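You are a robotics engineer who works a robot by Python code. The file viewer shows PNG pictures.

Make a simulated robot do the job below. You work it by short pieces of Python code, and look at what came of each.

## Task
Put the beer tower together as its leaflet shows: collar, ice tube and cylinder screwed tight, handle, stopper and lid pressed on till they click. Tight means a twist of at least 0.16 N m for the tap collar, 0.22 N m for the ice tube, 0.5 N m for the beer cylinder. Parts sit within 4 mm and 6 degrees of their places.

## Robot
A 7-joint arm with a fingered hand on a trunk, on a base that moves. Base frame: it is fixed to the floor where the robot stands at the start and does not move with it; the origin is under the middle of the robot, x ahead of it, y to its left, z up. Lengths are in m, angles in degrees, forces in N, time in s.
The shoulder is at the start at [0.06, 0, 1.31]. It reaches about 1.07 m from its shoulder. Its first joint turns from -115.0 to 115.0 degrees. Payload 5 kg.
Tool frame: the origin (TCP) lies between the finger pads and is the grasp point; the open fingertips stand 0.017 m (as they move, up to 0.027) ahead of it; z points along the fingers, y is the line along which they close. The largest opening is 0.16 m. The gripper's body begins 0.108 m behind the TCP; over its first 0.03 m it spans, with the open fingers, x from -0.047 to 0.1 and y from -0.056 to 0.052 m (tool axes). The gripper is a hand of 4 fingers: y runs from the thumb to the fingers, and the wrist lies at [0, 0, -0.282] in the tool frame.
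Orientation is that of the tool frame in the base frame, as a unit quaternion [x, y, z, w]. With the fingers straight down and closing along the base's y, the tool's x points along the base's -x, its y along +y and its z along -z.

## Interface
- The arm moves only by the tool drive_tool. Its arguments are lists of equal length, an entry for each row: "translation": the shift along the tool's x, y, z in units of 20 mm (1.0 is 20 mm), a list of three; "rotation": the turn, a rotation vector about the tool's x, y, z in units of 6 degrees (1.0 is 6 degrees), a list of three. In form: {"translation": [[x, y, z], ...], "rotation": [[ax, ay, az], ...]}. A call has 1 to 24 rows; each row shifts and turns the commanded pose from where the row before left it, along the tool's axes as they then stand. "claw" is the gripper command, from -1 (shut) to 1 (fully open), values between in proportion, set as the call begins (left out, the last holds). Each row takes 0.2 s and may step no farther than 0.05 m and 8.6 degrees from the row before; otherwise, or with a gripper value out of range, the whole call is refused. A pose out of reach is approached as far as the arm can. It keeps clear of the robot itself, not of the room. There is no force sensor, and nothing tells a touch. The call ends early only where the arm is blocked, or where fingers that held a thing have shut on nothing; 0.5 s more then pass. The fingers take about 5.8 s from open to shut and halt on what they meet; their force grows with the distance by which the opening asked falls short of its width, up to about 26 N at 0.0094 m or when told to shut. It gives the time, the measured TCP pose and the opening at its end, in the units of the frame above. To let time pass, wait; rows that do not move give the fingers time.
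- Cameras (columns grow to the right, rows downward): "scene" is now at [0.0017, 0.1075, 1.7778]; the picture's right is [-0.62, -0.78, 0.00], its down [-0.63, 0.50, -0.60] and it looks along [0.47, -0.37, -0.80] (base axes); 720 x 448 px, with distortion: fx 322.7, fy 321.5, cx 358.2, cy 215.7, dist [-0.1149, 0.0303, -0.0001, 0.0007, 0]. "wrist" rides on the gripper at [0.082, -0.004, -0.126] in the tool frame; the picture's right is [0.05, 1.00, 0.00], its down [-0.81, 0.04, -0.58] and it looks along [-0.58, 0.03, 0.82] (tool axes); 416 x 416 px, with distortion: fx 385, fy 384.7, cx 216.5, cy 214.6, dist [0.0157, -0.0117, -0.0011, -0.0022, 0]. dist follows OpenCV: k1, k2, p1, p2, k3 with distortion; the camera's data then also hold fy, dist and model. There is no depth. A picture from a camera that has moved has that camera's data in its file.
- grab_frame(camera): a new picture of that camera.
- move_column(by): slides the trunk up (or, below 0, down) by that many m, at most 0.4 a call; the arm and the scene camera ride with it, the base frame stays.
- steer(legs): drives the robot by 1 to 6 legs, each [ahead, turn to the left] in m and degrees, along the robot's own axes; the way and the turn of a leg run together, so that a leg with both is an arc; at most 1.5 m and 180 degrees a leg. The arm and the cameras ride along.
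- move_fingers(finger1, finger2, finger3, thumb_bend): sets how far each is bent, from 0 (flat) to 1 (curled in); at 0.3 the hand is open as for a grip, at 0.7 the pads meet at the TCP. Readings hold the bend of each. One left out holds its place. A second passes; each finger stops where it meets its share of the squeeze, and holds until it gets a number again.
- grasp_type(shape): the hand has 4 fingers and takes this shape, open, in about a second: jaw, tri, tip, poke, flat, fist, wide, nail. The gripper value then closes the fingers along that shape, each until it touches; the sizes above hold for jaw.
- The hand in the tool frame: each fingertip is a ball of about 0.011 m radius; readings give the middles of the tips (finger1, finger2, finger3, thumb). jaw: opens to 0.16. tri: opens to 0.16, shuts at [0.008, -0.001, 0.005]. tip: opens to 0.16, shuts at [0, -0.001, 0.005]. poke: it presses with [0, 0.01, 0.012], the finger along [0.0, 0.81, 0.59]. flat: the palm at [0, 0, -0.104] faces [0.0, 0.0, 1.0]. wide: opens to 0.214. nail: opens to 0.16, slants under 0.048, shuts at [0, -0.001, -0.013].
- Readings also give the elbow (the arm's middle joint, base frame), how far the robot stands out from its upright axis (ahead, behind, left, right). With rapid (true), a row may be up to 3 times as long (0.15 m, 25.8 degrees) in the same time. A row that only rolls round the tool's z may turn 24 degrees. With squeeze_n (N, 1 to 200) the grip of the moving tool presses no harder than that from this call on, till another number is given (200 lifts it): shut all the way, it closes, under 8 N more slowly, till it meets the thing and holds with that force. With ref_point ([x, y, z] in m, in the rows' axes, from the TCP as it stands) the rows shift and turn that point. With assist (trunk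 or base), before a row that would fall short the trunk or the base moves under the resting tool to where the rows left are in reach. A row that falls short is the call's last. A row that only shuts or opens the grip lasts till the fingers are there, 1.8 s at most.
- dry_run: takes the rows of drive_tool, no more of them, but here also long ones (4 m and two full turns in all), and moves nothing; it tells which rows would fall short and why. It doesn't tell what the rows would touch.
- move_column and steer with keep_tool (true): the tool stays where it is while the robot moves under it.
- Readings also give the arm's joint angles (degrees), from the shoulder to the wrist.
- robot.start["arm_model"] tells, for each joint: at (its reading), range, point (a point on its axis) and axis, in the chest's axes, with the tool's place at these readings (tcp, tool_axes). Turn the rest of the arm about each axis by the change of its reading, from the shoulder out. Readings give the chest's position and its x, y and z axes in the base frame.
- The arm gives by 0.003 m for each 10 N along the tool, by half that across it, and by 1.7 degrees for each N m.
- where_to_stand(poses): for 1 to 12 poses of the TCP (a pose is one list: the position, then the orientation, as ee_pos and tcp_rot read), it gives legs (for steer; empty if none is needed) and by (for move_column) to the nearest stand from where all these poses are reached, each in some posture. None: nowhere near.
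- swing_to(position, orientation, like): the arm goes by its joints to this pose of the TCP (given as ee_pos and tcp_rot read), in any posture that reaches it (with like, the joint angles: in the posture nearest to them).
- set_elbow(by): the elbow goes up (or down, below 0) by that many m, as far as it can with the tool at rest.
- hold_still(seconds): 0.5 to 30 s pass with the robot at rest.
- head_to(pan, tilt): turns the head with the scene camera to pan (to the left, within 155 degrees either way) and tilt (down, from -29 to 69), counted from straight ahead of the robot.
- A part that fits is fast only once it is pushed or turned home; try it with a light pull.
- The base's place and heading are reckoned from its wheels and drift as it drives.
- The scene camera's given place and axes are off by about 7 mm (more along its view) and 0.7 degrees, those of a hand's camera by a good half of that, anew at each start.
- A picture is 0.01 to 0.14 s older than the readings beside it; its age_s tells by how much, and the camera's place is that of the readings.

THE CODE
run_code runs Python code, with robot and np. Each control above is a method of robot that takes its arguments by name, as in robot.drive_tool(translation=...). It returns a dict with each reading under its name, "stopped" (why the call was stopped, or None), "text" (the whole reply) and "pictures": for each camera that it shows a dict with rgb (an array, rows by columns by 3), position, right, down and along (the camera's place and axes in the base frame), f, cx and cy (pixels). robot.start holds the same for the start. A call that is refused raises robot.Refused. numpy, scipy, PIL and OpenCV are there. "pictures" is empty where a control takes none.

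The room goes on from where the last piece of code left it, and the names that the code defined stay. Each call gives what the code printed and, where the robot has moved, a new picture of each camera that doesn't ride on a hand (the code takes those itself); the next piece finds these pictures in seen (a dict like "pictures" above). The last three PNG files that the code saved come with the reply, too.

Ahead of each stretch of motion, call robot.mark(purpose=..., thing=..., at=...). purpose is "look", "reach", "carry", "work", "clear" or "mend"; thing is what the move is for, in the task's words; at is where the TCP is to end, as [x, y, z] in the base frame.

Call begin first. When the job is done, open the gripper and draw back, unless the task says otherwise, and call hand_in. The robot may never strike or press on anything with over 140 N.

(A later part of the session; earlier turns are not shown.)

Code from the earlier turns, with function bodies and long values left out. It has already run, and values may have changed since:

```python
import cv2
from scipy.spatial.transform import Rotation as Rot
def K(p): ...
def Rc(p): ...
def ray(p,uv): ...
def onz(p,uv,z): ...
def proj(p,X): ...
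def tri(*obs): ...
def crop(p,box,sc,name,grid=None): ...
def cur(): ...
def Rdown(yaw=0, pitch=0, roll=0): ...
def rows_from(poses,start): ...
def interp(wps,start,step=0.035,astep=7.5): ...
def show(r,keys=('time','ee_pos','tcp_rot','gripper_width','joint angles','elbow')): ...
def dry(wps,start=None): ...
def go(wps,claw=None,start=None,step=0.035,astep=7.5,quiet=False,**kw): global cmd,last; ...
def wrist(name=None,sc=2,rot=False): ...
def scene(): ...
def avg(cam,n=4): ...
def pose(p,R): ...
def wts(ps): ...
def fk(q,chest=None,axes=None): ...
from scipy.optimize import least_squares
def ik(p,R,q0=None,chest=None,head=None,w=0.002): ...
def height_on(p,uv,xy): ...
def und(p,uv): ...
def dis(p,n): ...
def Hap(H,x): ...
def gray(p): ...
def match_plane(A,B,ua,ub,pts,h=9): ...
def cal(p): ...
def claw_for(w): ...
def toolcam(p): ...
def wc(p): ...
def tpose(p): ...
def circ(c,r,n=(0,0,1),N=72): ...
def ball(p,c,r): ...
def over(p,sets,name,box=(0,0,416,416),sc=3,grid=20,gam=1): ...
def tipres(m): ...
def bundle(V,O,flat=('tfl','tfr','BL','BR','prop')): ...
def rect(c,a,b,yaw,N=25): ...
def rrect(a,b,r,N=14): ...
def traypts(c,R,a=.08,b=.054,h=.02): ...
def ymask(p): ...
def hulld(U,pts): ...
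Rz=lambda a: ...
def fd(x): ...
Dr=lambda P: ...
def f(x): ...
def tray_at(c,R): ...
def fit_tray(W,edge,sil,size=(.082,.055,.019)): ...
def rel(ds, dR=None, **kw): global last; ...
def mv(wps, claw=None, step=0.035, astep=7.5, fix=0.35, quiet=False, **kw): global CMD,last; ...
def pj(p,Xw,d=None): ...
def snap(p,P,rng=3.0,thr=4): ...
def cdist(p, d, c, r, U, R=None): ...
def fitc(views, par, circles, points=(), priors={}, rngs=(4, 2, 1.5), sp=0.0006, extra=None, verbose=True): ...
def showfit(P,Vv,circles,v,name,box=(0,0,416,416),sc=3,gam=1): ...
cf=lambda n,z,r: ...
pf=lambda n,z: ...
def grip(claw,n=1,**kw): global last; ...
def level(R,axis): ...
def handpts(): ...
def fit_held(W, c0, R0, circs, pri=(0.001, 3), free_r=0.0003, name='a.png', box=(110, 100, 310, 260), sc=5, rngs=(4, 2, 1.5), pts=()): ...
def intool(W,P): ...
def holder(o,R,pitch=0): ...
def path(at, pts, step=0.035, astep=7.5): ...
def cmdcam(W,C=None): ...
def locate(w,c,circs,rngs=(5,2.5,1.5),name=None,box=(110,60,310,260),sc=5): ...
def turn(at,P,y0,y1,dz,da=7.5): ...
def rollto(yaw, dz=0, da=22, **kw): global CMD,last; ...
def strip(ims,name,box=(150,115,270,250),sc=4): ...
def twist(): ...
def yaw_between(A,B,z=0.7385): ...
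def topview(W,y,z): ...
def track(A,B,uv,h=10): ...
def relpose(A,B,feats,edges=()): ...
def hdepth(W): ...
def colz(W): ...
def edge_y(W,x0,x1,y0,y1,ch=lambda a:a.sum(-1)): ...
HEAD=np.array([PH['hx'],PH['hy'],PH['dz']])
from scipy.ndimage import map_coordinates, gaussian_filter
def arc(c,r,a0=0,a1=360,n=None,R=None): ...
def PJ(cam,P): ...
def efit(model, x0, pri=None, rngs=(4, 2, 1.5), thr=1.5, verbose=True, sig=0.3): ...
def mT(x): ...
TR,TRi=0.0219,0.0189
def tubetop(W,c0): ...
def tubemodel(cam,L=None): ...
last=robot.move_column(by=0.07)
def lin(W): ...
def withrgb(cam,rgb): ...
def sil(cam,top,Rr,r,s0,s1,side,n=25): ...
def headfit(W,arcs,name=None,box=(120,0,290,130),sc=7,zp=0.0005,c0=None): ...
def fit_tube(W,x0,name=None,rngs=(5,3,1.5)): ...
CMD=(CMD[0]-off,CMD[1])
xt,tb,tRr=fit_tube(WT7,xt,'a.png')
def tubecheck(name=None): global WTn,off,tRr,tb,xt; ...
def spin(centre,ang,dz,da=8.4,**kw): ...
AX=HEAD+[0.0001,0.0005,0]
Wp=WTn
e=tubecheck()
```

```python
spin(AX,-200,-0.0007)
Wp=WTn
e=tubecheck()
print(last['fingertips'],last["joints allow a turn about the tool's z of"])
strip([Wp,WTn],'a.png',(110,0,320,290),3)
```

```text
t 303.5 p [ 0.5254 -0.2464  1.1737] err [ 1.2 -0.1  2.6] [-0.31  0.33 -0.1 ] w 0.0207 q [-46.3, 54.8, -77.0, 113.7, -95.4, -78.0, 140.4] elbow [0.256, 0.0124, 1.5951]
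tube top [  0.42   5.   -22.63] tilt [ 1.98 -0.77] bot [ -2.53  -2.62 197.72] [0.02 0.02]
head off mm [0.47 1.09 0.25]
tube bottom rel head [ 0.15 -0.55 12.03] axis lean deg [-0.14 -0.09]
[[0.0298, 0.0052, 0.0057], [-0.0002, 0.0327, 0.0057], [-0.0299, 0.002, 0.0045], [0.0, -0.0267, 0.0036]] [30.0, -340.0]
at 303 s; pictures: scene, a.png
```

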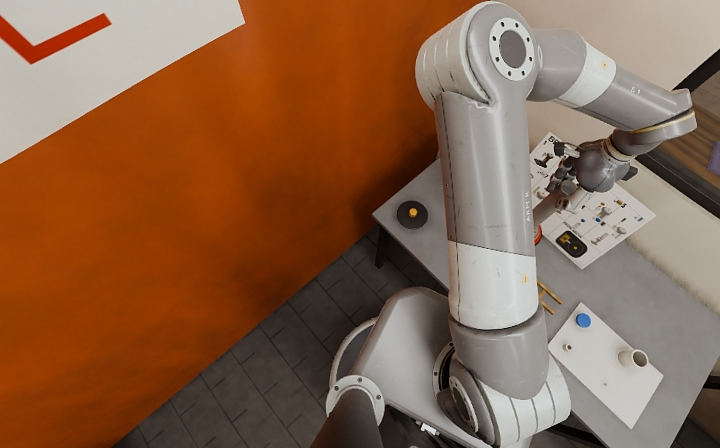

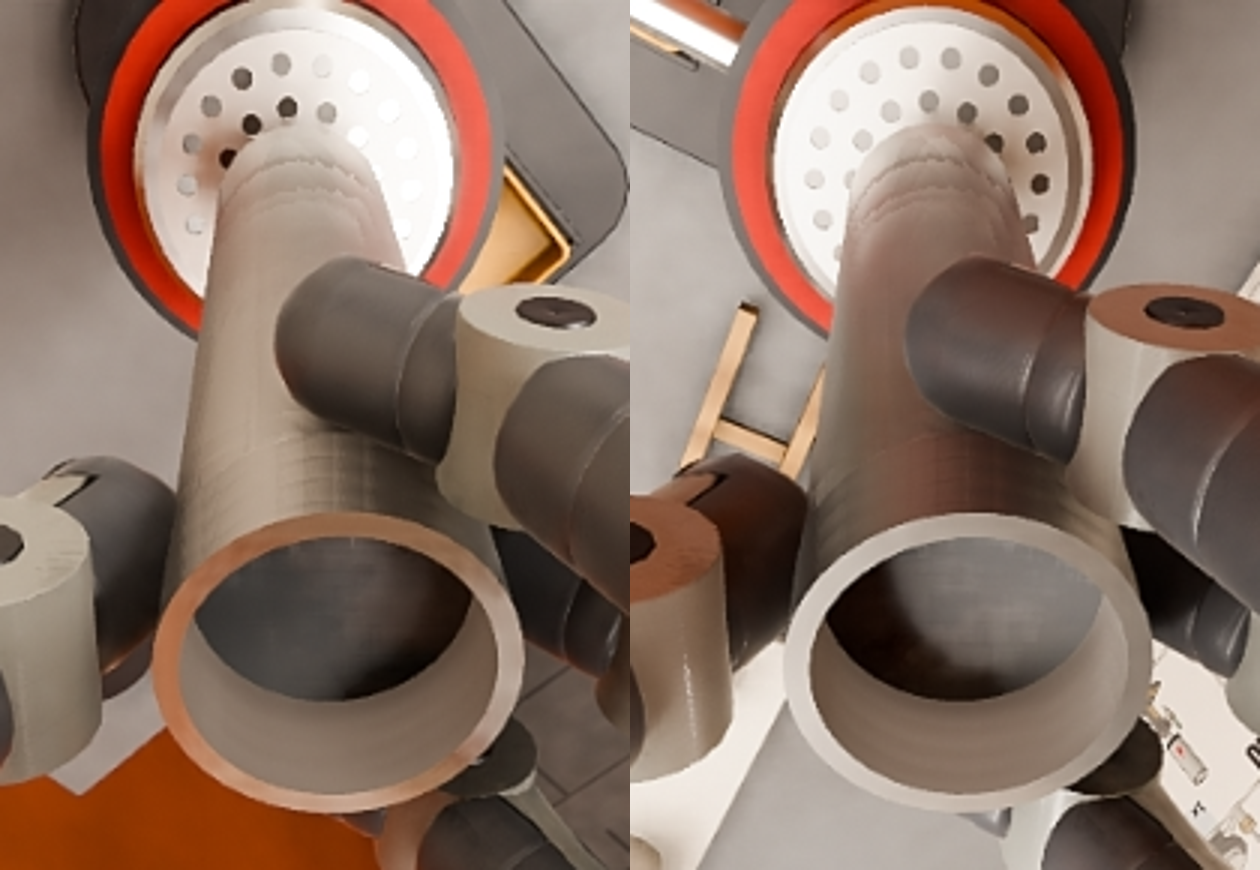

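```python
grip(claw_for(0.06),1)
Wp=WTn
e=tubecheck('b.png')
strip([Wp,WTn],'a.png',(110,0,320,290),3)
```

```text
t 305.0 None w 0.0626 [[0.0302, 0.0409, 0.006], [0.0002, 0.0454, 0.0058], [-0.0299, 0.0419, 0.0059], [-0.0003, -0.0429, 0.0039]] [0.5224, -0.2463, 1.1716]
tube top [  0.19   5.68 -22.6 ] tilt [ 1.73 -1.11] bot [ -4.09  -0.97 197.75] [-1.13  0.11]
head off mm [1.98 0.09 0.45]
tube bottom rel head [ 0.54 -0.79 11.84] axis lean deg [-0.45  0.21]
at 305 s; pictures: scene, b.png, a.png
```

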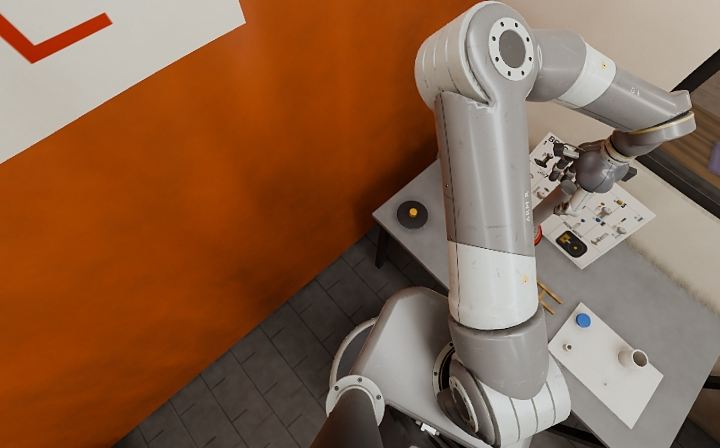

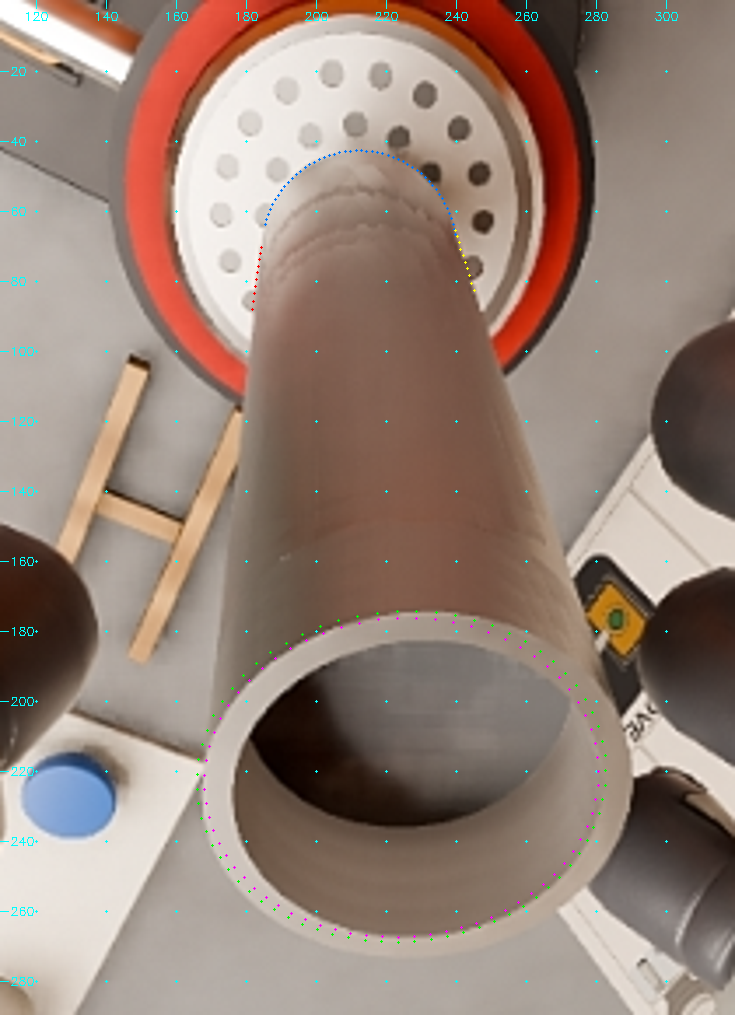

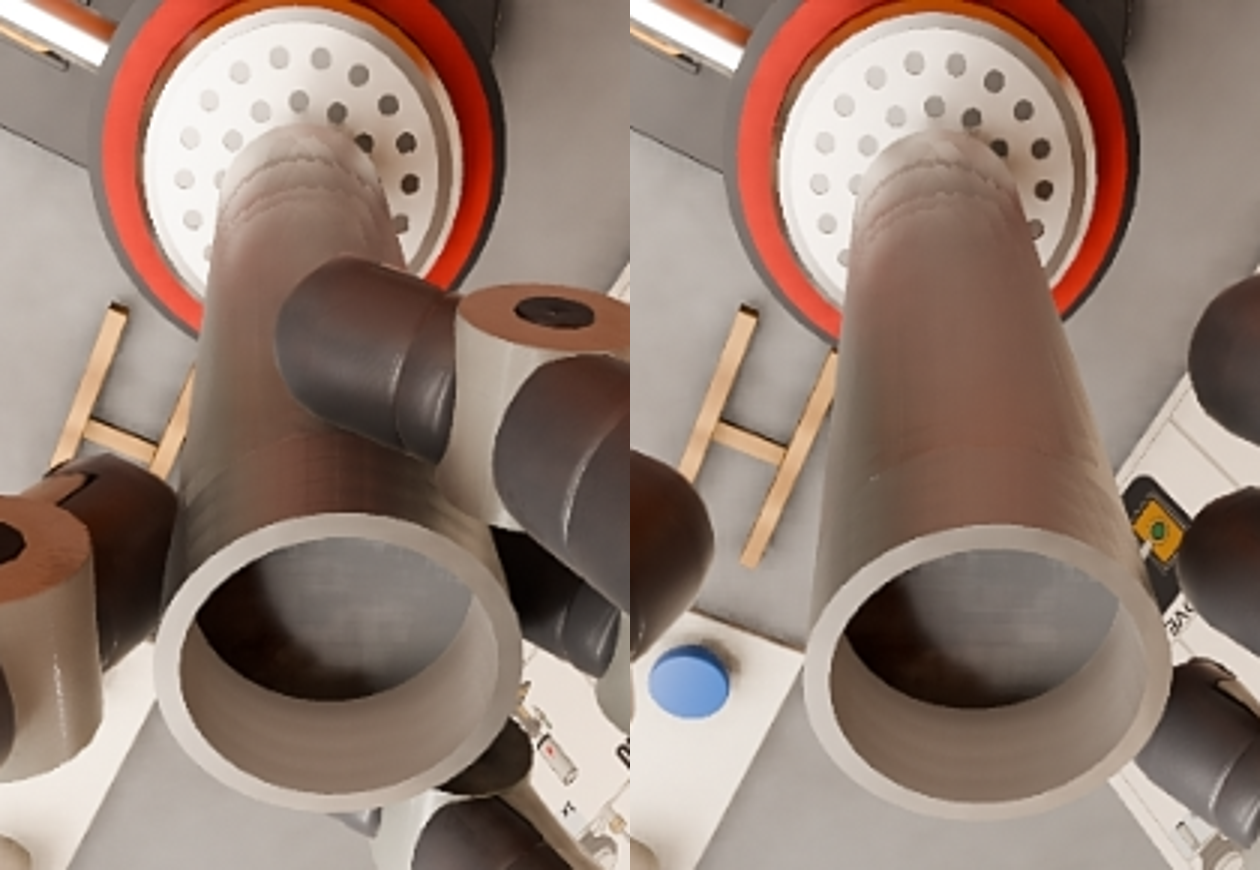

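```python
xt=np.array([-0.0012,0.0075,-0.0225,*xt[3:5]])
e=tubecheck()
TOPc=CMD[0]+CMD[1].apply(xt[:3]); print(TOPc)
last=robot.grasp_type(shape='tip')
R=Rdown(-80,0)
mv([(TOPc-[0,0,0.018],Rdown(-73,0))],fix=0,claw=claw_for(0.06),astep=8.4)
YAWC=[-73]
rollto(225,0)
def tubecheck2(name=None):
    global xt
    W=avg('wrist',3)
    best=None
    for dx in (-0.002,0,0.002):
        for dy in (-0.002,0,0.002):
            cam=toolcam(W); P=arc(np.array([dx,dy,xt[2]]),(TR+TRi)/2)
            u1=PJ(cam,arc(np.array([dx,dy,xt[2]]),(TR+TRi)/2,-70,70));u2=PJ(cam,arc(np.array([dx,dy,xt[2]]),TRi-0.0015,-70,70));u3=PJ(cam,arc(np.array([dx,dy,xt[2]]),(TR+TRi)/2))
            g=cam['rgb'].astype(float).mean(2); f=lambda u:map_coordinates(g,[u[:,1],u[:,0]],order=1)
            s=np.abs(f(u1)-f(u2)).mean()-np.abs(np.diff(f(u3))).mean()*5
            if best is None or s>best[0]: best=(s,dx,dy)
    xt=np.array([best[1],best[2],xt[2],0,0])
    return tubecheck(name)
xt[2]=-0.018
e=tubecheck2('a.png')
print(last["joints allow a turn about the tool's z of"])
```

```text
tube top [ -0.7    7.35 -22.97] tilt [ 2.23 -0.83] bot [ -3.89  -1.24 197.34] [0.03 0.11]
head off mm [1.98 0.09 0.48]
tube bottom rel head [ 0.23 -0.65 12.21] axis lean deg [0.09 0.02]
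[ 0.5307 -0.2462  1.1943]
t 306.6 p [ 0.5291 -0.2456  1.1788] err [-1.6  0.6  2.5] [ 0.09 -0.07  0.09] w 0.131 q [-45.7, 55.2, -76.6, 111.1, -97.5, -79.6, 136.6] elbow [0.2573, 0.0128, 1.592]
t 310.2 yaw 225 p [ 0.5292 -0.2464  1.1775] err [-1.5 -0.2  1.2] [ 0.   -0.    0.43] w 0.06 q [-33.8, 36.8, -54.4, 110.9, -125.5, -61.3, -152.8]
tube top [ -0.11  -0.96 -18.54] tilt [ 0.07 -0.09] bot [ -0.44  -1.24 201.96] [ 0.07 -0.09]
head off mm [1.84 0.39 1.51]
tube bottom rel head [-0.46 -0.33 11.72] axis lean deg [0.11 0.01]
[330.0, -40.0]
at 310 s; pictures: scene, a.png
```

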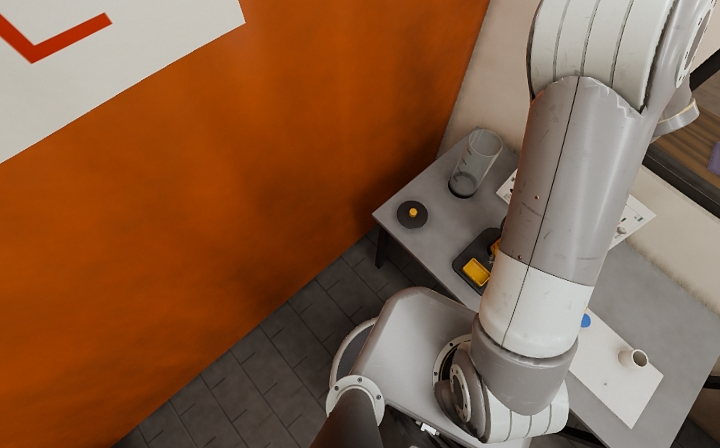

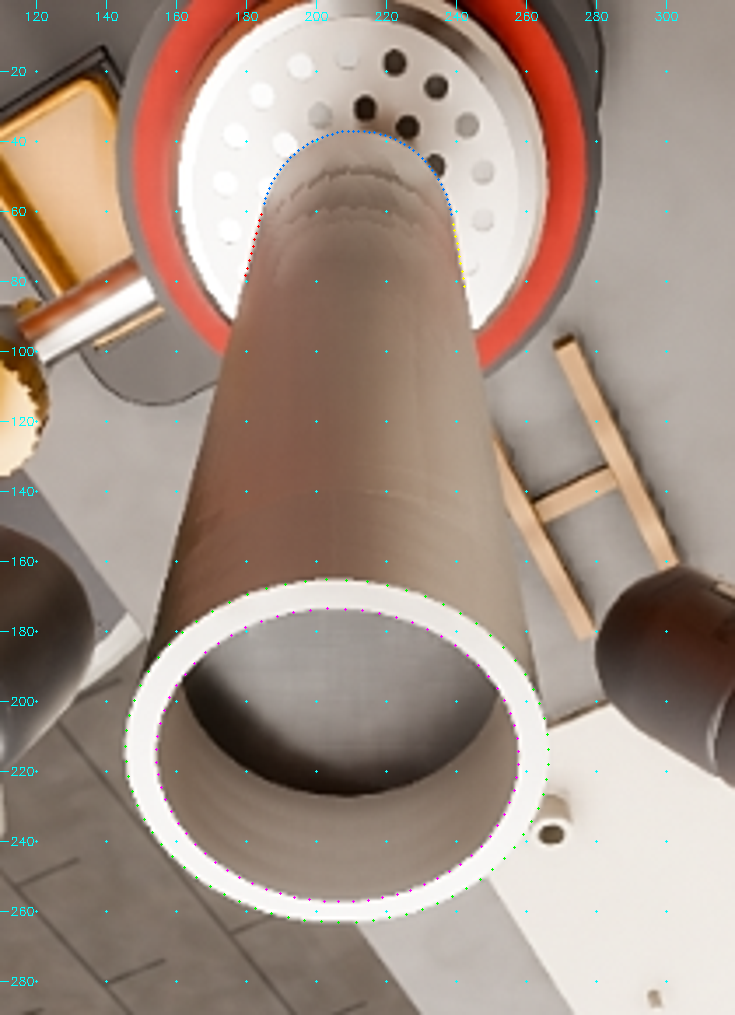

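```python
grip(-1,1,squeeze_n=20)
WA=avg('wrist',3)
rollto(-85,-0.0011,da=18)
e=tubecheck(); WB=WTn
print(last['fingertips'],last["joints allow a turn about the tool's z of"])
strip([WA,WB],'a.png',(90,0,330,290),3)
```

```text
t 311.9 None w 0.0384 [[0.0305, 0.1124, -0.0057], [0.0001, 0.0278, 0.0059], [-0.0312, 0.1125, -0.0047], [0.0004, -0.0316, 0.0045]] [0.5298, -0.2458, 1.1778]
t 315.9 yaw -85 p [ 0.5301 -0.2448  1.1775] err [-0.6  1.4  2.3] [-0.15 -0.17 -0.22] w 0.0376 q [-45.8, 56.2, -76.9, 111.2, -96.2, -80.1, 148.4]
tube top [ -0.66  -0.12 -18.98] tilt [ 0.27 -0.07] bot [ -0.92  -1.16 201.52] [0.04 0.08]
head off mm [ 1.28 -0.85  1.57]
tube bottom rel head [ 0.22 -0.67 11.  ] axis lean deg [0.26 0.09]
[[0.0305, 0.0958, 0.004], [0.0001, 0.0278, 0.0059], [-0.0293, 0.0936, 0.0053], [0.0001, -0.031, 0.0038]] [20.0, -350.0]
at 316 s; pictures: scene, a.png
```

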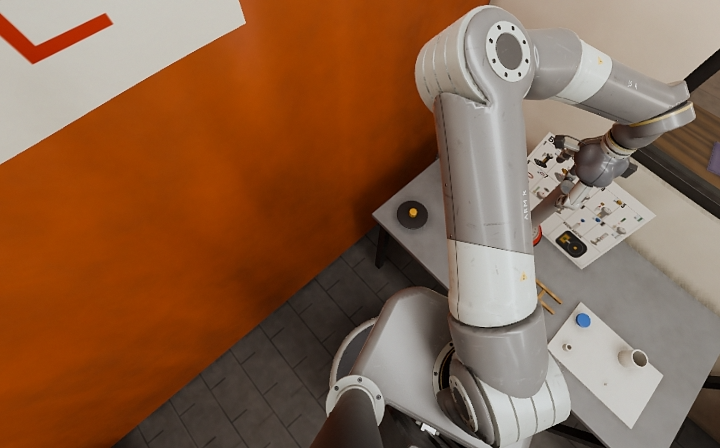

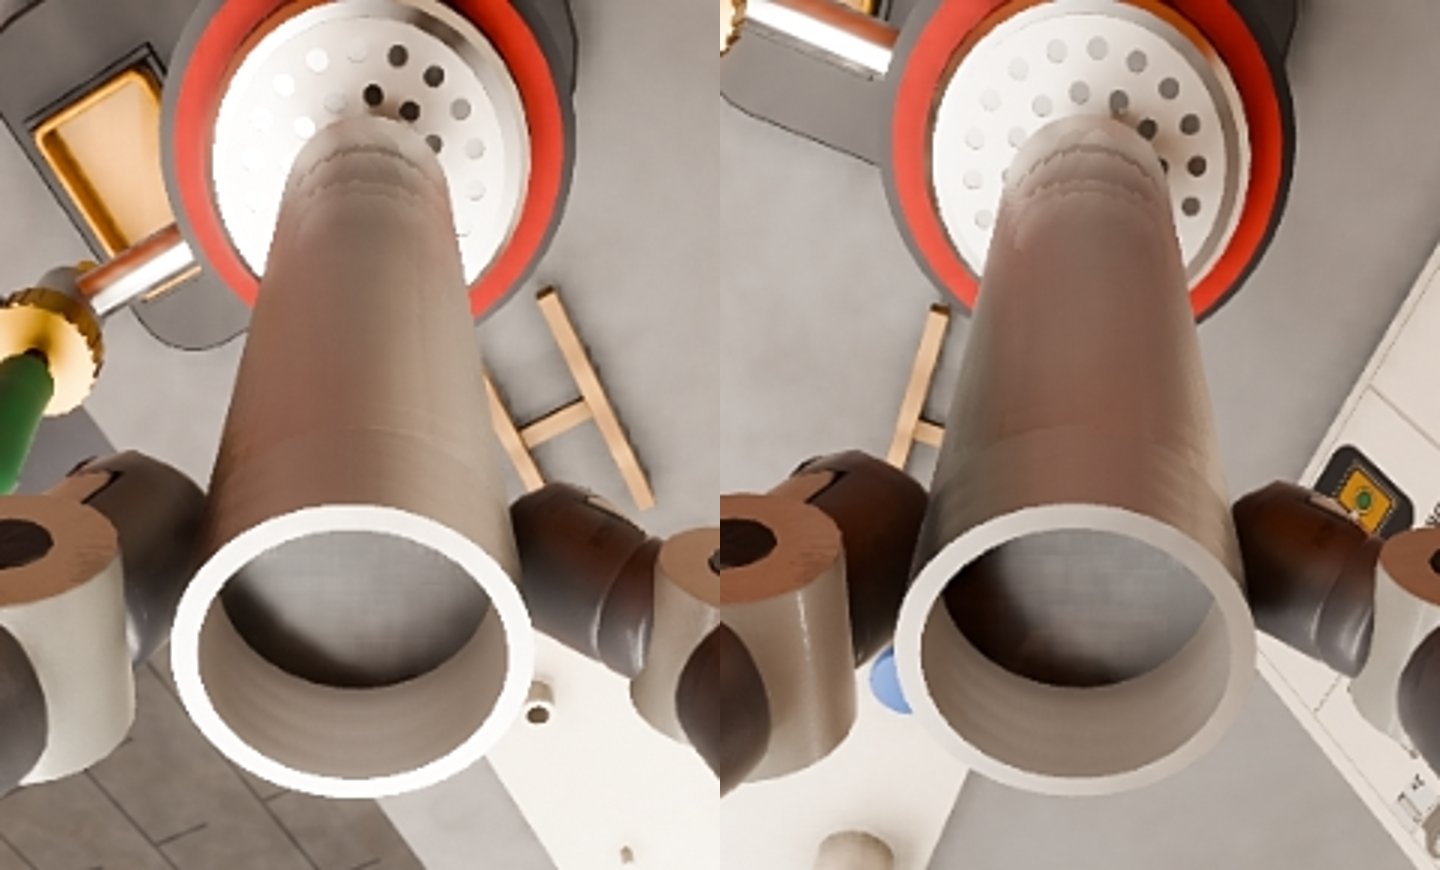

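```python
def icemap(W,x,depth=0.019):
    cam=toolcam(W); Rr=Rot.from_rotvec([x[3],x[4],0]); c=x[:3]+Rr.apply([0,0,depth])
    g=np.log(cam['rgb'].astype(float).mean(2)+10); hp=gaussian_filter(g,0.7)-gaussian_filter(g,2.2)
    rs=np.linspace(0.002,0.0165,36); an=np.radians(np.arange(0,360,1.0))
    P=c+np.stack([rs[:,None]*np.cos(an),rs[:,None]*np.sin(an),0*rs[:,None]*an],-1).reshape(-1,3)
    u=PJ(cam,P); C=np.asarray(cam['position'])
    t=(x[2]-C[2])/(P[:,2]-C[2]); Q=C+(P-C)*t[:,None]; vis=np.hypot(Q[:,0]-x[0],Q[:,1]-x[1])<TRi-0.003
    v=map_coordinates(hp,[u[:,1],u[:,0]],order=3); br=map_coordinates(cam['rgb'].astype(float).mean(2),[u[:,1],u[:,0]],order=1)
    vis&=br>70
    v=np.clip(v,-0.015,0.015)
    return (v*vis).reshape(len(rs),-1),vis.reshape(len(rs),-1).astype(float),rs
def slip(W1,x1,W2,x2):
    a,ma,rs=icemap(W1,x1); b,mb,_=icemap(W2,x2); w=rs[:,None]
    sc=[]
    for k in range(-180,180):
        b2=np.roll(b,k,1); m=ma*np.roll(mb,k,1)*w
        if m.sum()<1: sc.append(0); continue
        a_=a-(a*m).sum()/m.sum(); b_=b2-(b2*m).sum()/m.sum()
        sc.append((a_*b_*m).sum()/np.sqrt((a_*a_*m).sum()*(b_*b_*m).sum())*np.sqrt(m.sum()/(ma*w).sum()))
    sc=np.array(sc); k=sc.argmax(); o=np.where(abs(np.arange(360)-k)>10,sc,-1)
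    print('slip deg',k-180,'corr %.2f next %.2f'%(sc[k],o.max())); return k-180
xB=xt.copy(); xA,_,_=fit_tube(WA,np.array([-0.0001,-0.001,-0.0185,0,0]))
slip(WA,xA,WB,xB)
def regrip(y0,sq):
    global xt,xA,WA
    grip(claw_for(0.056),1)
    rollto(y0,0,da=24)
    e=tubecheck2()
    d=np.array([xt[0]-0.0,xt[1]+0.0006,0])
    if np.linalg.norm(d)>0.001:
        mv([(CMD[0]+CMD[1].apply(0.8*d),CMD[1])],fix=0,claw=-1,squeeze_n=sq)
    grip(-1,1,squeeze_n=sq)
    WA=avg('wrist',4); xA,_,_=fit_tube(WA,np.array([0,-0.0006,xt[2],0,0])); xt=xA.copy()
regrip(228,20)
rollto(-85,-0.0011,da=18)
e=tubecheck(); WB=WTn; xB=xt.copy()
slip(WA,xA,WB,xB)
print(last['fingertips'])
strip([WA,WB],'a.png',(90,0,330,290),3)
```

```text
tube top [ -0.69  -0.47 -19.23] tilt [ 0.13 -0.05] bot [ -0.9   -0.98 201.27] [ 0.08 -0.12]
slip deg -69 corr 0.28 next 0.27
t 317.4 None w 0.0559 [[0.029, 0.1244, -0.0142], [-0.001, 0.0388, 0.0059], [-0.0305, 0.1239, -0.0137], [0.0007, -0.0411, 0.0034]] [0.5293, -0.2451, 1.1757]
t 320.8 yaw 228 p [ 0.5297 -0.2451  1.1756] err [-1.   1.1  0.4] [-0.21 -0.09  0.52] w 0.0563 q [-25.5, 31.7, -42.5, 110.9, -136.9, -56.2, -149.6]
tube top [ -0.91  -1.02 -19.11] tilt [0.28 0.02] bot [ -0.83  -2.11 201.39] [ 0.08 -0.08]
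head off mm [0.75 0.74 1.74]
tube bottom rel head [-0.3  -0.44 10.95] axis lean deg [ 0.2  -0.21]
t 322.5 p [ 0.5298 -0.2459  1.1746] err [-0.2  0.6 -0.6] [-0.1  -0.05  0.16] w 0.0378 q [-25.6, 31.7, -42.6, 111.2, -136.8, -56.0, -149.4] elbow [0.2381, -0.1212, 1.6924]
t 323.2 None w 0.0378 [[0.0297, 0.0981, 0.0031], [0.0001, 0.0281, 0.0056], [-0.0297, 0.0958, 0.0036], [-0.0003, -0.0308, 0.0042]] [0.5298, -0.2459, 1.1747]
tube top [ -0.15  -0.15 -20.08] tilt [0.32 0.05] bot [  0.06  -1.38 200.41] [ 0.08 -0.1 ]
t 327.8 yaw -85 p [ 0.5278 -0.2449  1.1741] err [-2.2  1.6  0. ] [ 0.18 -0.32  0.11] w 0.0367 q [-45.1, 53.7, -74.8, 111.5, -99.3, -77.1, 148.2]
tube top [ -0.2    0.26 -19.56] tilt [ 0.38 -0.09] bot [ -0.53  -1.19 200.94] [0.04 0.09]
head off mm [ 0.35 -0.85  2.33]
tube bottom rel head [ 0.34 -0.61  9.72] axis lean deg [0.37 0.12]
slip deg -3 corr 0.31 next 0.30
[[0.03, 0.0953, 0.0054], [0.0005, 0.0296, 0.0069], [-0.0296, 0.0933, 0.0054], [-0.0003, -0.0308, 0.0042]]
at 328 s; pictures: scene, a.png
```

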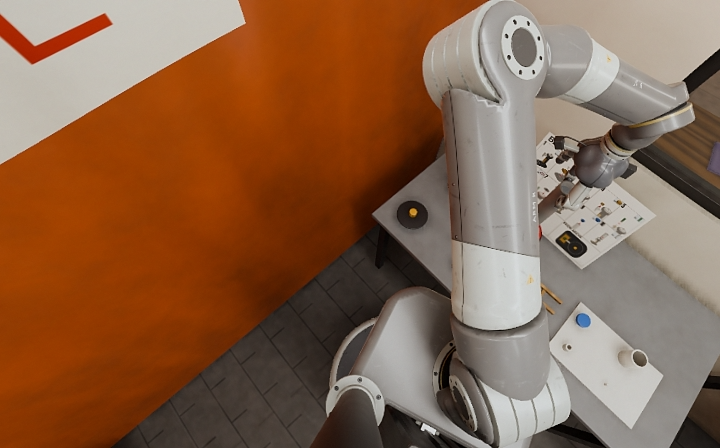

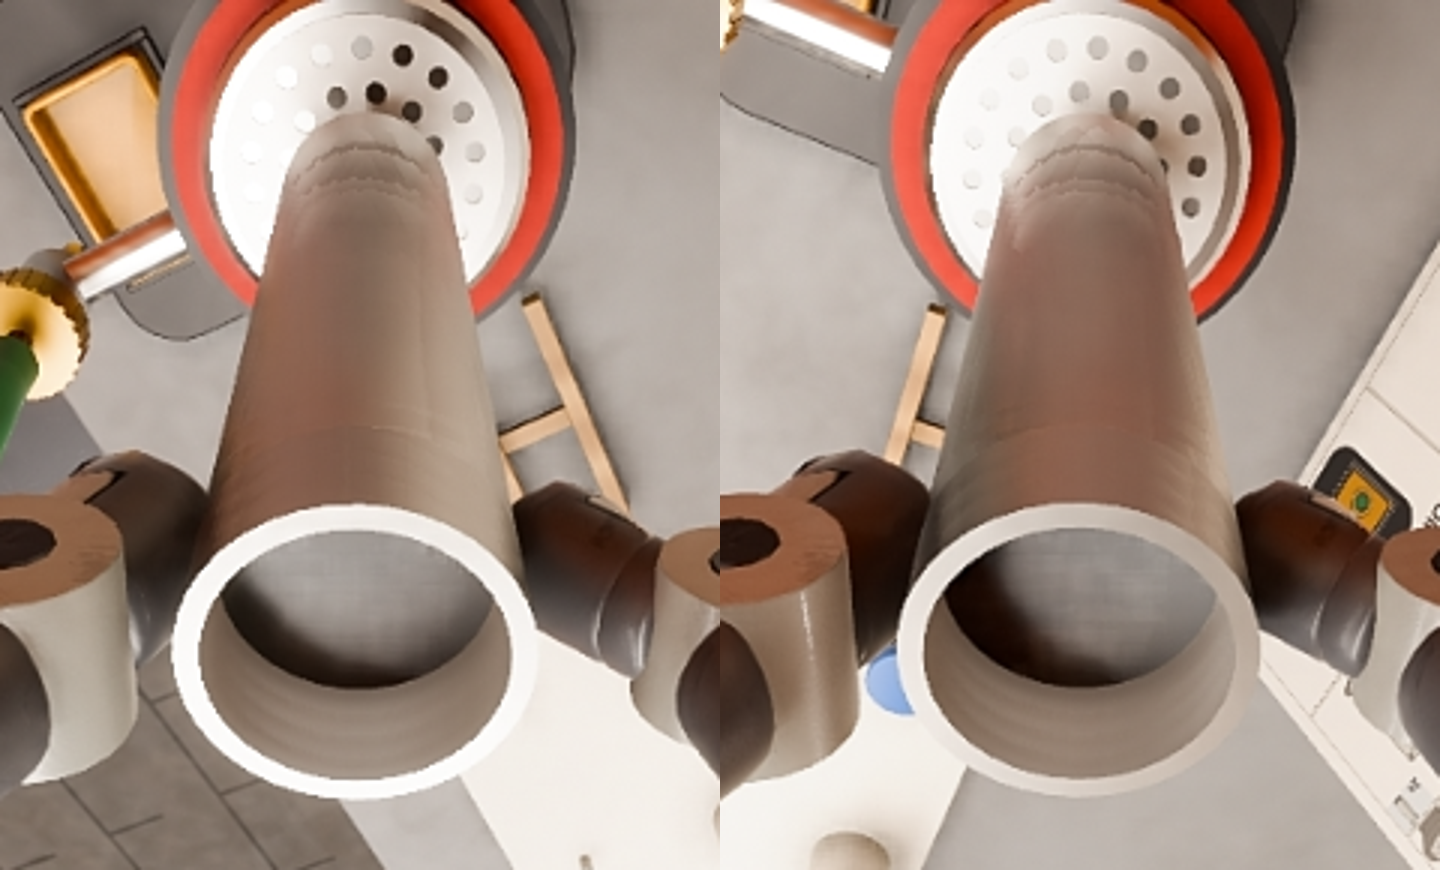

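```python
def feats_of(W,regions):
    g=cv2.cvtColor(W['rgb'].astype(np.uint8),cv2.COLOR_RGB2GRAY); out=[]
    for (x0,y0,x1,y1),z,n in regions:
        m=np.zeros_like(g); m[y0:y1,x0:x1]=255
        p=cv2.goodFeaturesToTrack(g,n,0.05,8,mask=m)
        if p is not None: out+=[((float(a),float(b)),z) for a,b in p[:,0]]
    return out
WB3=WB
grip(claw_for(0.056),1)
WC3=avg('wrist',4)
strip([WB3,WC3],'a.png',(0,0,416,416),2)
```

```text
t 329.9 None w 0.0569 [[0.0303, 0.1203, -0.0102], [0.0003, 0.038, 0.0061], [-0.03, 0.1232, -0.0137], [0.0002, -0.0404, 0.005]] [0.5274, -0.2465, 1.1746]
at 330 s; pictures: scene, a.png
```

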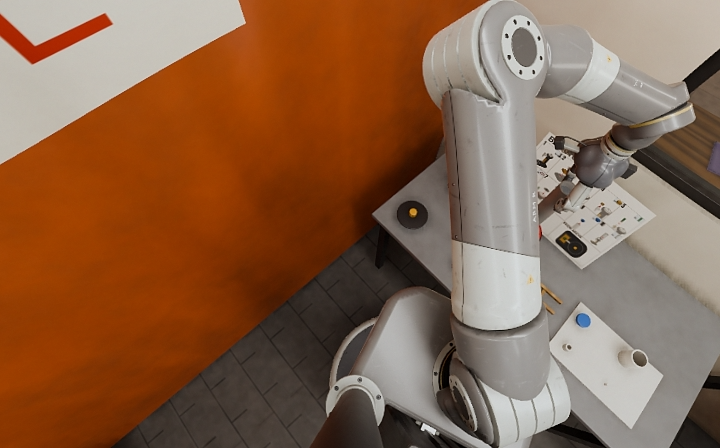

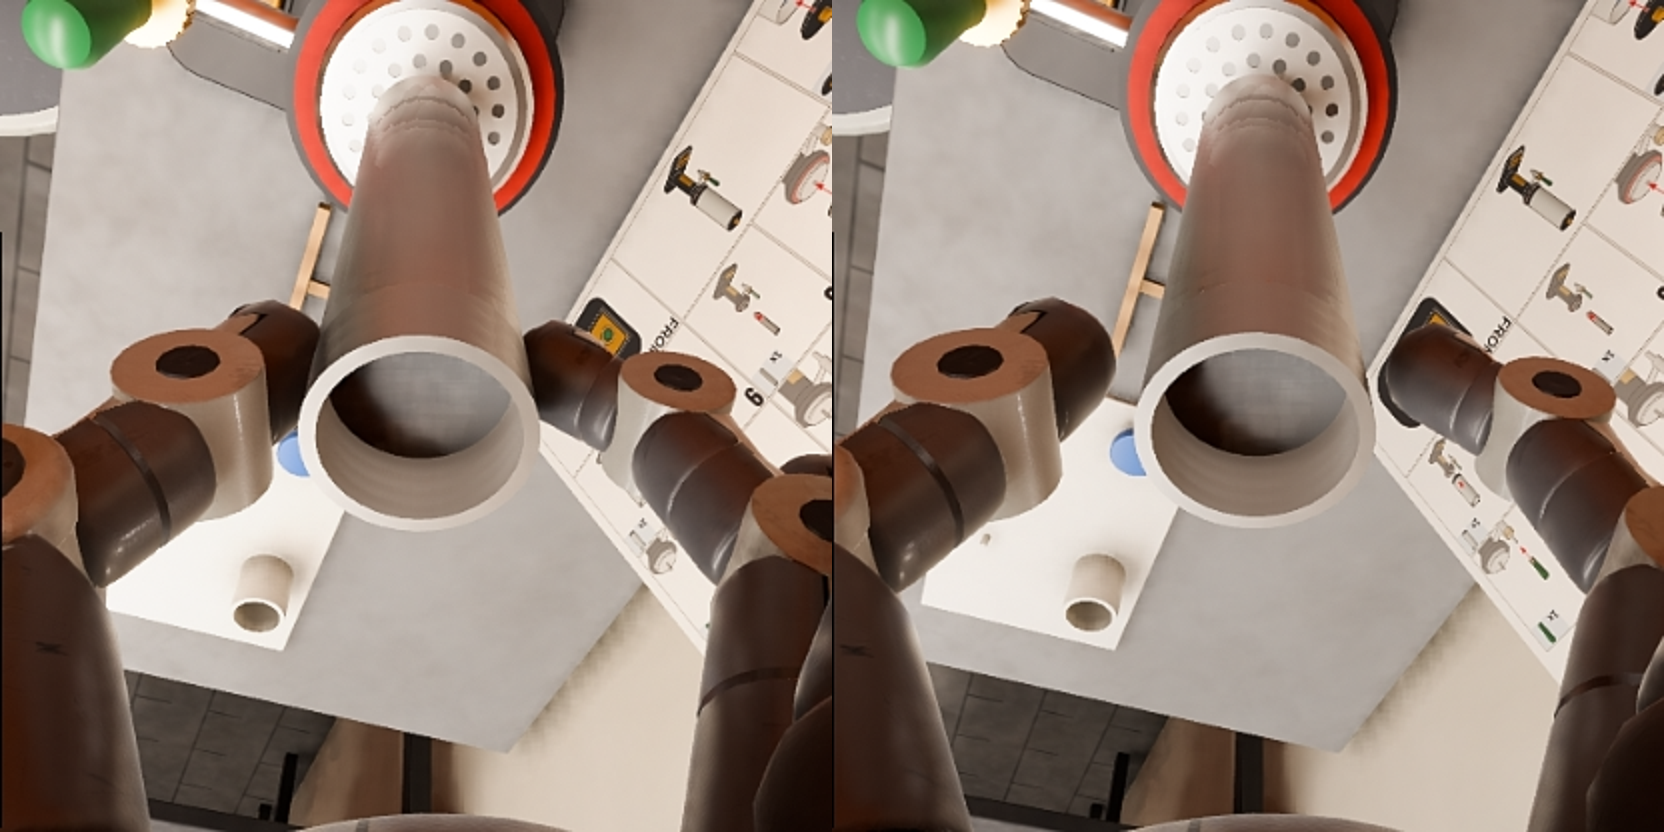

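```python
def rel2(A,B,feats,win=15):
    cam=wc(A); ga=cv2.cvtColor(A['rgb'].astype(np.uint8),cv2.COLOR_RGB2GRAY); gb=cv2.cvtColor(B['rgb'].astype(np.uint8),cv2.COLOR_RGB2GRAY)
    gb=np.clip(gb*(np.median(ga)/np.median(gb)),0,255).astype(np.uint8) if False else gb
    P=[];U=[]
    for uv,z in feats:
        x,y=int(round(uv[0])),int(round(uv[1])); h=win//2
        if x-h-5<0 or y-h-5<0 or x+h+6>416 or y+h+6>416: continue
        t=ga[y-h:y+h+1,x-h:x+h+1].astype(np.float32); s=gb[y-h-5:y+h+6,x-h-5:x+h+6].astype(np.float32)
        r=cv2.matchTemplate(s,t,cv2.TM_CCOEFF_NORMED); j,i=np.unravel_index(r.argmax(),r.shape)
        M=np.array([[1,0,i],[0,1,j]],np.float32)
        try: cc,M=cv2.findTransformECC(t,s,M,cv2.MOTION_TRANSLATION,(3,50,1e-5),None,1)
        except Exception: continue
        if cc<0.93: continue
        P.append(onz(cam,(x,y),z)); U.append([x+M[0,2]-5,y+M[1,2]-5])
    P=np.array(P);U=np.array(U); c=CMD[0]
    def res(x): return np.r_[(PJ(cam,Rot.from_rotvec(x[:3]).inv().apply(P-c-x[3:])+c)-U).ravel()/0.1,x[:3]/0.02,x[3:]/0.003]
    s=least_squares(res,np.zeros(6),loss='soft_l1',x_scale=1e-3); sd=np.sqrt(np.diag(np.linalg.inv(s.jac.T@s.jac)))
    print('hand moved: rot deg',np.round(np.degrees(s.x[:3]),3),'+-',round(np.degrees(sd[2]),3),'mm',np.round(s.x[3:]*1e3,2),'n',len(P),'res',round(np.median(abs(s.fun[:-6]))*0.1,3))
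    return np.degrees(s.x[2])
F85=feats_of(WB3,[((165,10,255,60),0.9625,10),((325,65,375,120),0.76,5),((352,125,395,172),0.83,4),((150,95,172,150),0.74,3),((112,295,145,320),0.79,3),((135,318,148,330),0.726,1),((248,368,262,380),0.724,1),((312,262,340,290),0.83,3),((10,5,60,36),1.035,2),((82,20,110,45),0.735,2)])
rel2(WB3,WC3,F85)
```

```text
hand moved: rot deg [0.003 0.064 0.068] +- 0.01 mm [-0.44 -0.34  0.74] n 31 res 0.057
at 330 s; pictures: none, as the robot has not moved
```

```python
def regrip(y0,sq,opened=False):
    global xt,xA,WA
    if not opened: grip(claw_for(0.056),1)
    rollto(y0,0,da=24)
    e=tubecheck2()
    d=np.array([xt[0]-0.0,xt[1]+0.0006,0])
    if np.linalg.norm(d)>0.001:
        mv([(CMD[0]+CMD[1].apply(0.8*d),CMD[1])],fix=0,claw=-1,squeeze_n=sq)
    grip(-1,1,squeeze_n=sq)
    WA=avg('wrist',4); xA,_,_=fit_tube(WA,np.array([0,-0.0004,xt[2],0,0])); xt=xA.copy()
regrip(228,21,True)
rollto(-85,-0.0009,da=18)
e=tubecheck(); WB4=WTn; xB=xt.copy()
rel2(WB3,WB4,F85)
print(last['fingertips'])
strip([WB3,WB4],'a.png',(90,0,330,290),3)
```

```text
t 333.2 yaw 228 p [ 0.5295 -0.246   1.1749] err [-0.5  0.5  0.8] [-0.06 -0.15  0.52] w 0.0567 q [-26.0, 32.1, -43.4, 111.0, -135.8, -56.4, -150.5]
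tube top [ -0.13  -0.68 -19.65] tilt [0.16 0.02] bot [ -0.06  -1.29 200.85] [ 0.08 -0.15]
head off mm [1.13 0.26 2.49]
tube bottom rel head [-0.29 -0.26  9.65] axis lean deg [ 0.11 -0.12]
t 334.9 None w 0.0384 [[0.0302, 0.1108, -0.0043], [-0.0002, 0.0291, 0.0064], [-0.0306, 0.1107, -0.0033], [-0.0003, -0.0324, 0.0033]] [0.5293, -0.2459, 1.1744]
tube top [ -0.21  -0.34 -20.14] tilt [0.23 0.02] bot [ -0.15  -1.24 200.36] [ 0.07 -0.11]
STOPPED time: 339.8
ee_pos: [0.5301, -0.2529, 1.1794]
tcp_rot: [0.681, 0.733, 0.002, 0.006]
gripper_width: 0.0
shape: tip
bend: [0.02, 0.71, 0.02, 0.7]
fingertips: [[0.03, 0.1234, -0.0137], [-0.0003, 0.0082, 0.006], [-0.0299, 0.1249, -0.0146], [0.0005, -0.0129, 0.0049]]
joint angles: [-45.0, 53.8, -75.6, 111.4, -99.2, -77.5, 148.7]
elbow: [0.2568, 0.0053, 1.5992]
joints allow a turn about the tool's z of: [20.0, -350.0]
trunk travel left (down, up): [-0.989, 0.001]
robot x, y, heading: [-0.0275, -0.2272, 5.9]
stands out: [0.694, 0.302, 0.345, 0.345]
chest position: [-0.0318, -0.2245, 1.3782]
chest axes: [[0.9945, 0.1051, 0.0001], [-0.1051, 0.9945, 0.0005], [-0.0001, -0.0005, 1.0]]
head pan, tilt: [28.0, 65.9]
stopped in row 18: the held thing left the tool; the commanded pose is now the measured one
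Traceback (most recent call last):
  File "code135", line 12, in <module>
    rollto(-85,-0.0009,da=18)
    ~~~~~~^^^^^^^^^^^^^^^^^^^
  File "code63", line 8, in rollto
    if last['stopped']:print('STOPPED',last['text']);CMD=cur();raise RuntimeError('stopped')
                                                               ^^^^^^^^^^^^^^^^^^^^^^^^^^^^^
RuntimeError: stopped
at 340 s; pictures: scene
```

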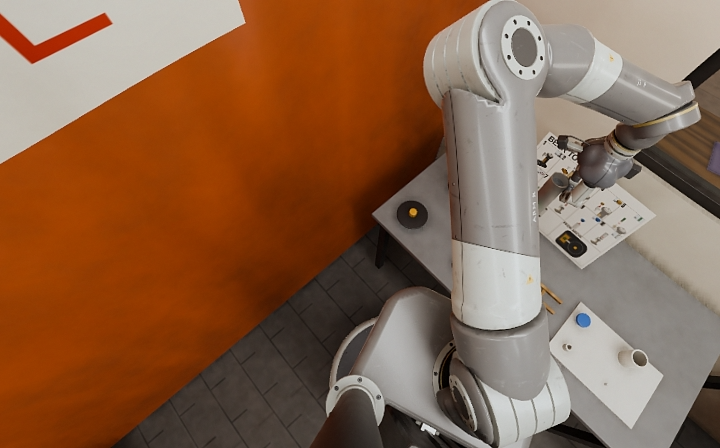

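```python
WX=avg('wrist',4); SX=avg('scene',4)
strip([WC3,WX],'a.png',(0,0,416,416),2)
crop(SX,(480,100,680,280),5,'b.png',20)
```

```text
at 340 s; pictures: a.png, b.png
```

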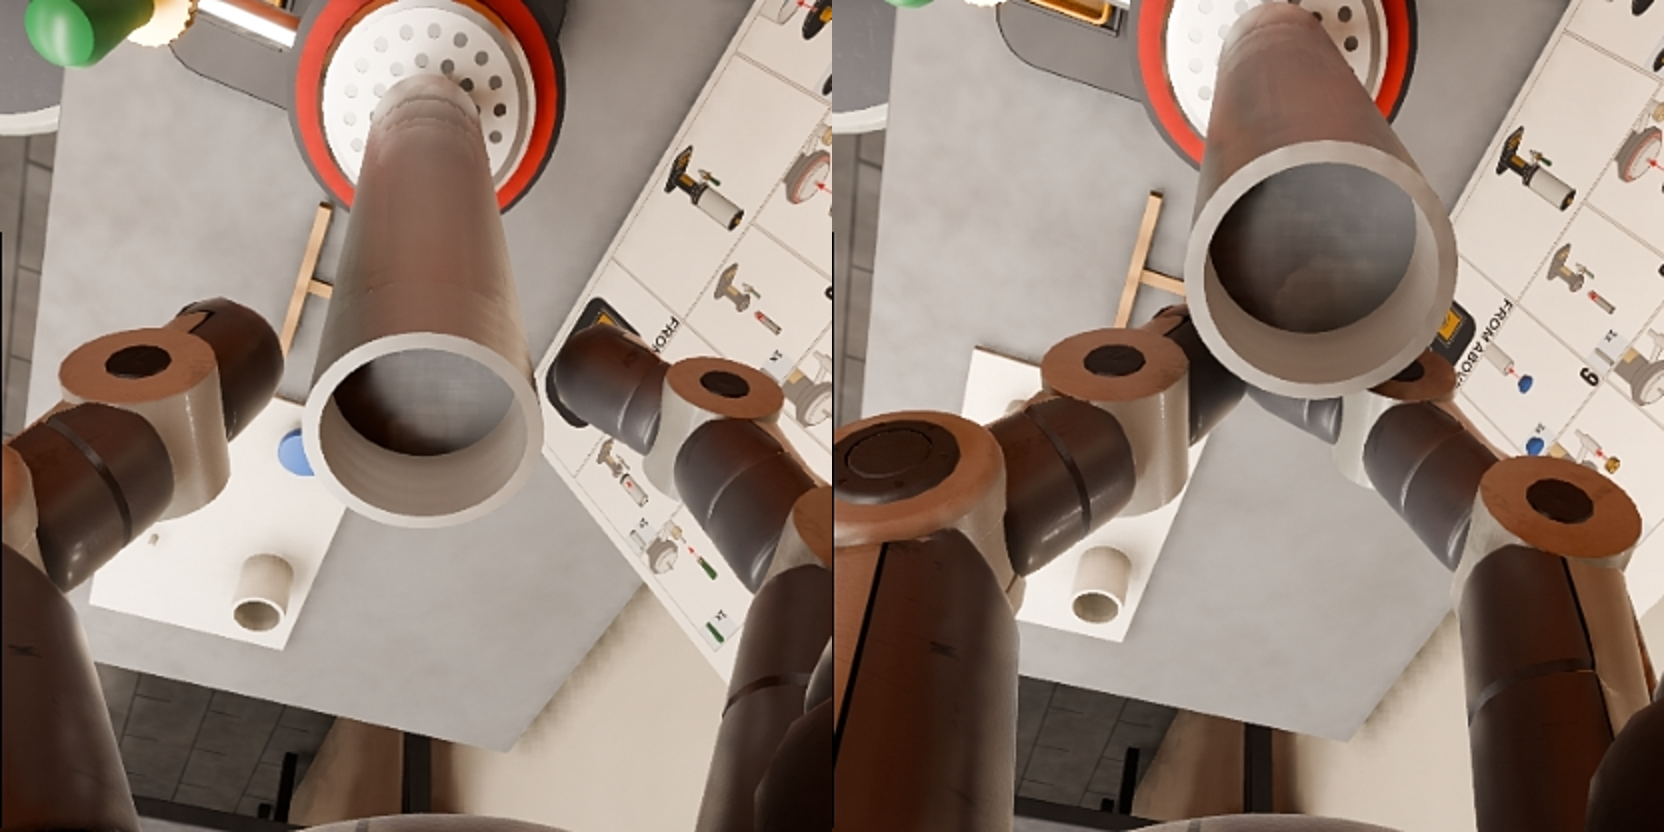

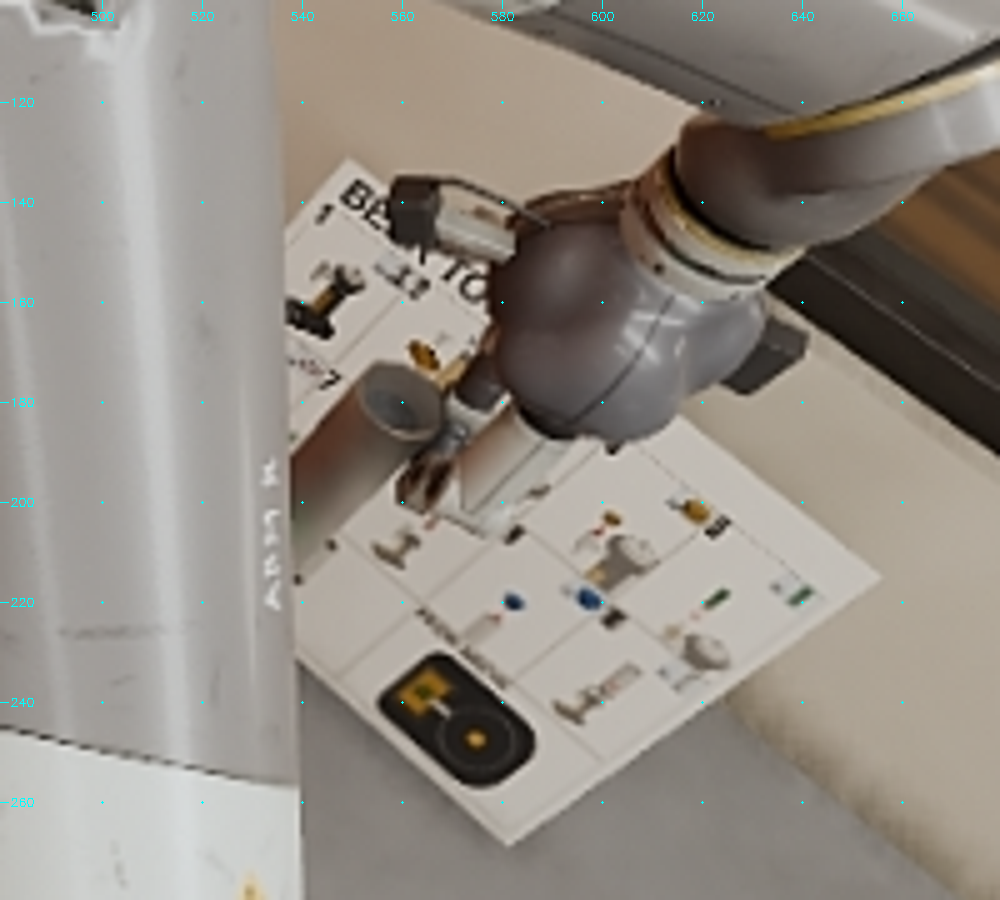

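```python
cam=toolcam(WX)
# initial guess of the rim from picked points
pts=np.array([(1340-832,141),(1457-832,255),(1312-832,397),(1184-832,280)])/2
def r0(x):
    u=PJ(cam,arc(x,TR,n=360)); return [np.linalg.norm(u-p,axis=1).min() for p in pts]
g=least_squares(r0,[0.03,0.01,-0.015],x_scale=1e-3,diff_step=1e-2).x; print(g)
camL=lin(cam)
m=lambda x:[(camL,arc(x[:3],TR,R=Rot.from_rotvec([x[3],x[4],0]))),(camL,arc(x[:3],TRi,R=Rot.from_rotvec([x[3],x[4],0])))]
x=efit(m,[*g,0,0],pri=[.01,.01,.01,.1,.1],rngs=(5,3,1.5))
cw=wc(WX); p_,R_=tpose(WX)
print('top base',p_+R_.apply(x[:3]))
xx,bb,RR=fit_tube(WX,x,'a.png',rngs=(7,4,2,1.5))
print('top',p_+R_.apply(xx[:3]),'bot',p_+R_.apply(bb),'lean',np.degrees(R_.apply(RR.apply([0,0,-1]))[:2]))
c3=wc(WC3)
edge=np.array([onz(c3,uv,0.74) for uv in [(86,24),(88,31),(94,36),(110,43),(130,51),(143,56)]])
ref=np.array([onz(c3,uv,z) for uv,z in [((163,101),0.74),((141.5,324.5),0.726),((254,375),0.724),((341.5,73),0.75)]])
over(c3,[edge,ref,circ(HEAD+[0,0,-.0123],.0563)],'b.png',(60,0,360,140),4)
over(cw,[edge,ref,circ(HEAD+[0,0,-.0123],.0563)],'c.png',(60,0,360,140),4)
```

```text
[ 0.0309  0.01   -0.018 ]
x [0.03073, 0.01011, -0.01743, 0.02374, -0.03203] 
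 sd [4e-05, 2e-05, 9e-05, 0.00302, 0.00302] med|r| 0.10 n 139
top base [ 0.5381 -0.2209  1.1963]
tube top [ 30.71  10.1  -17.37] tilt [ 1.22 -1.92] bot [ 23.31   5.41 202.95] [0.02 0.2 ]
top [ 0.5381 -0.2209  1.1963] bot [ 0.5364 -0.2297  0.9759] lean [0.4522 2.2974]
at 340 s; pictures: a.png, b.png, c.png
```

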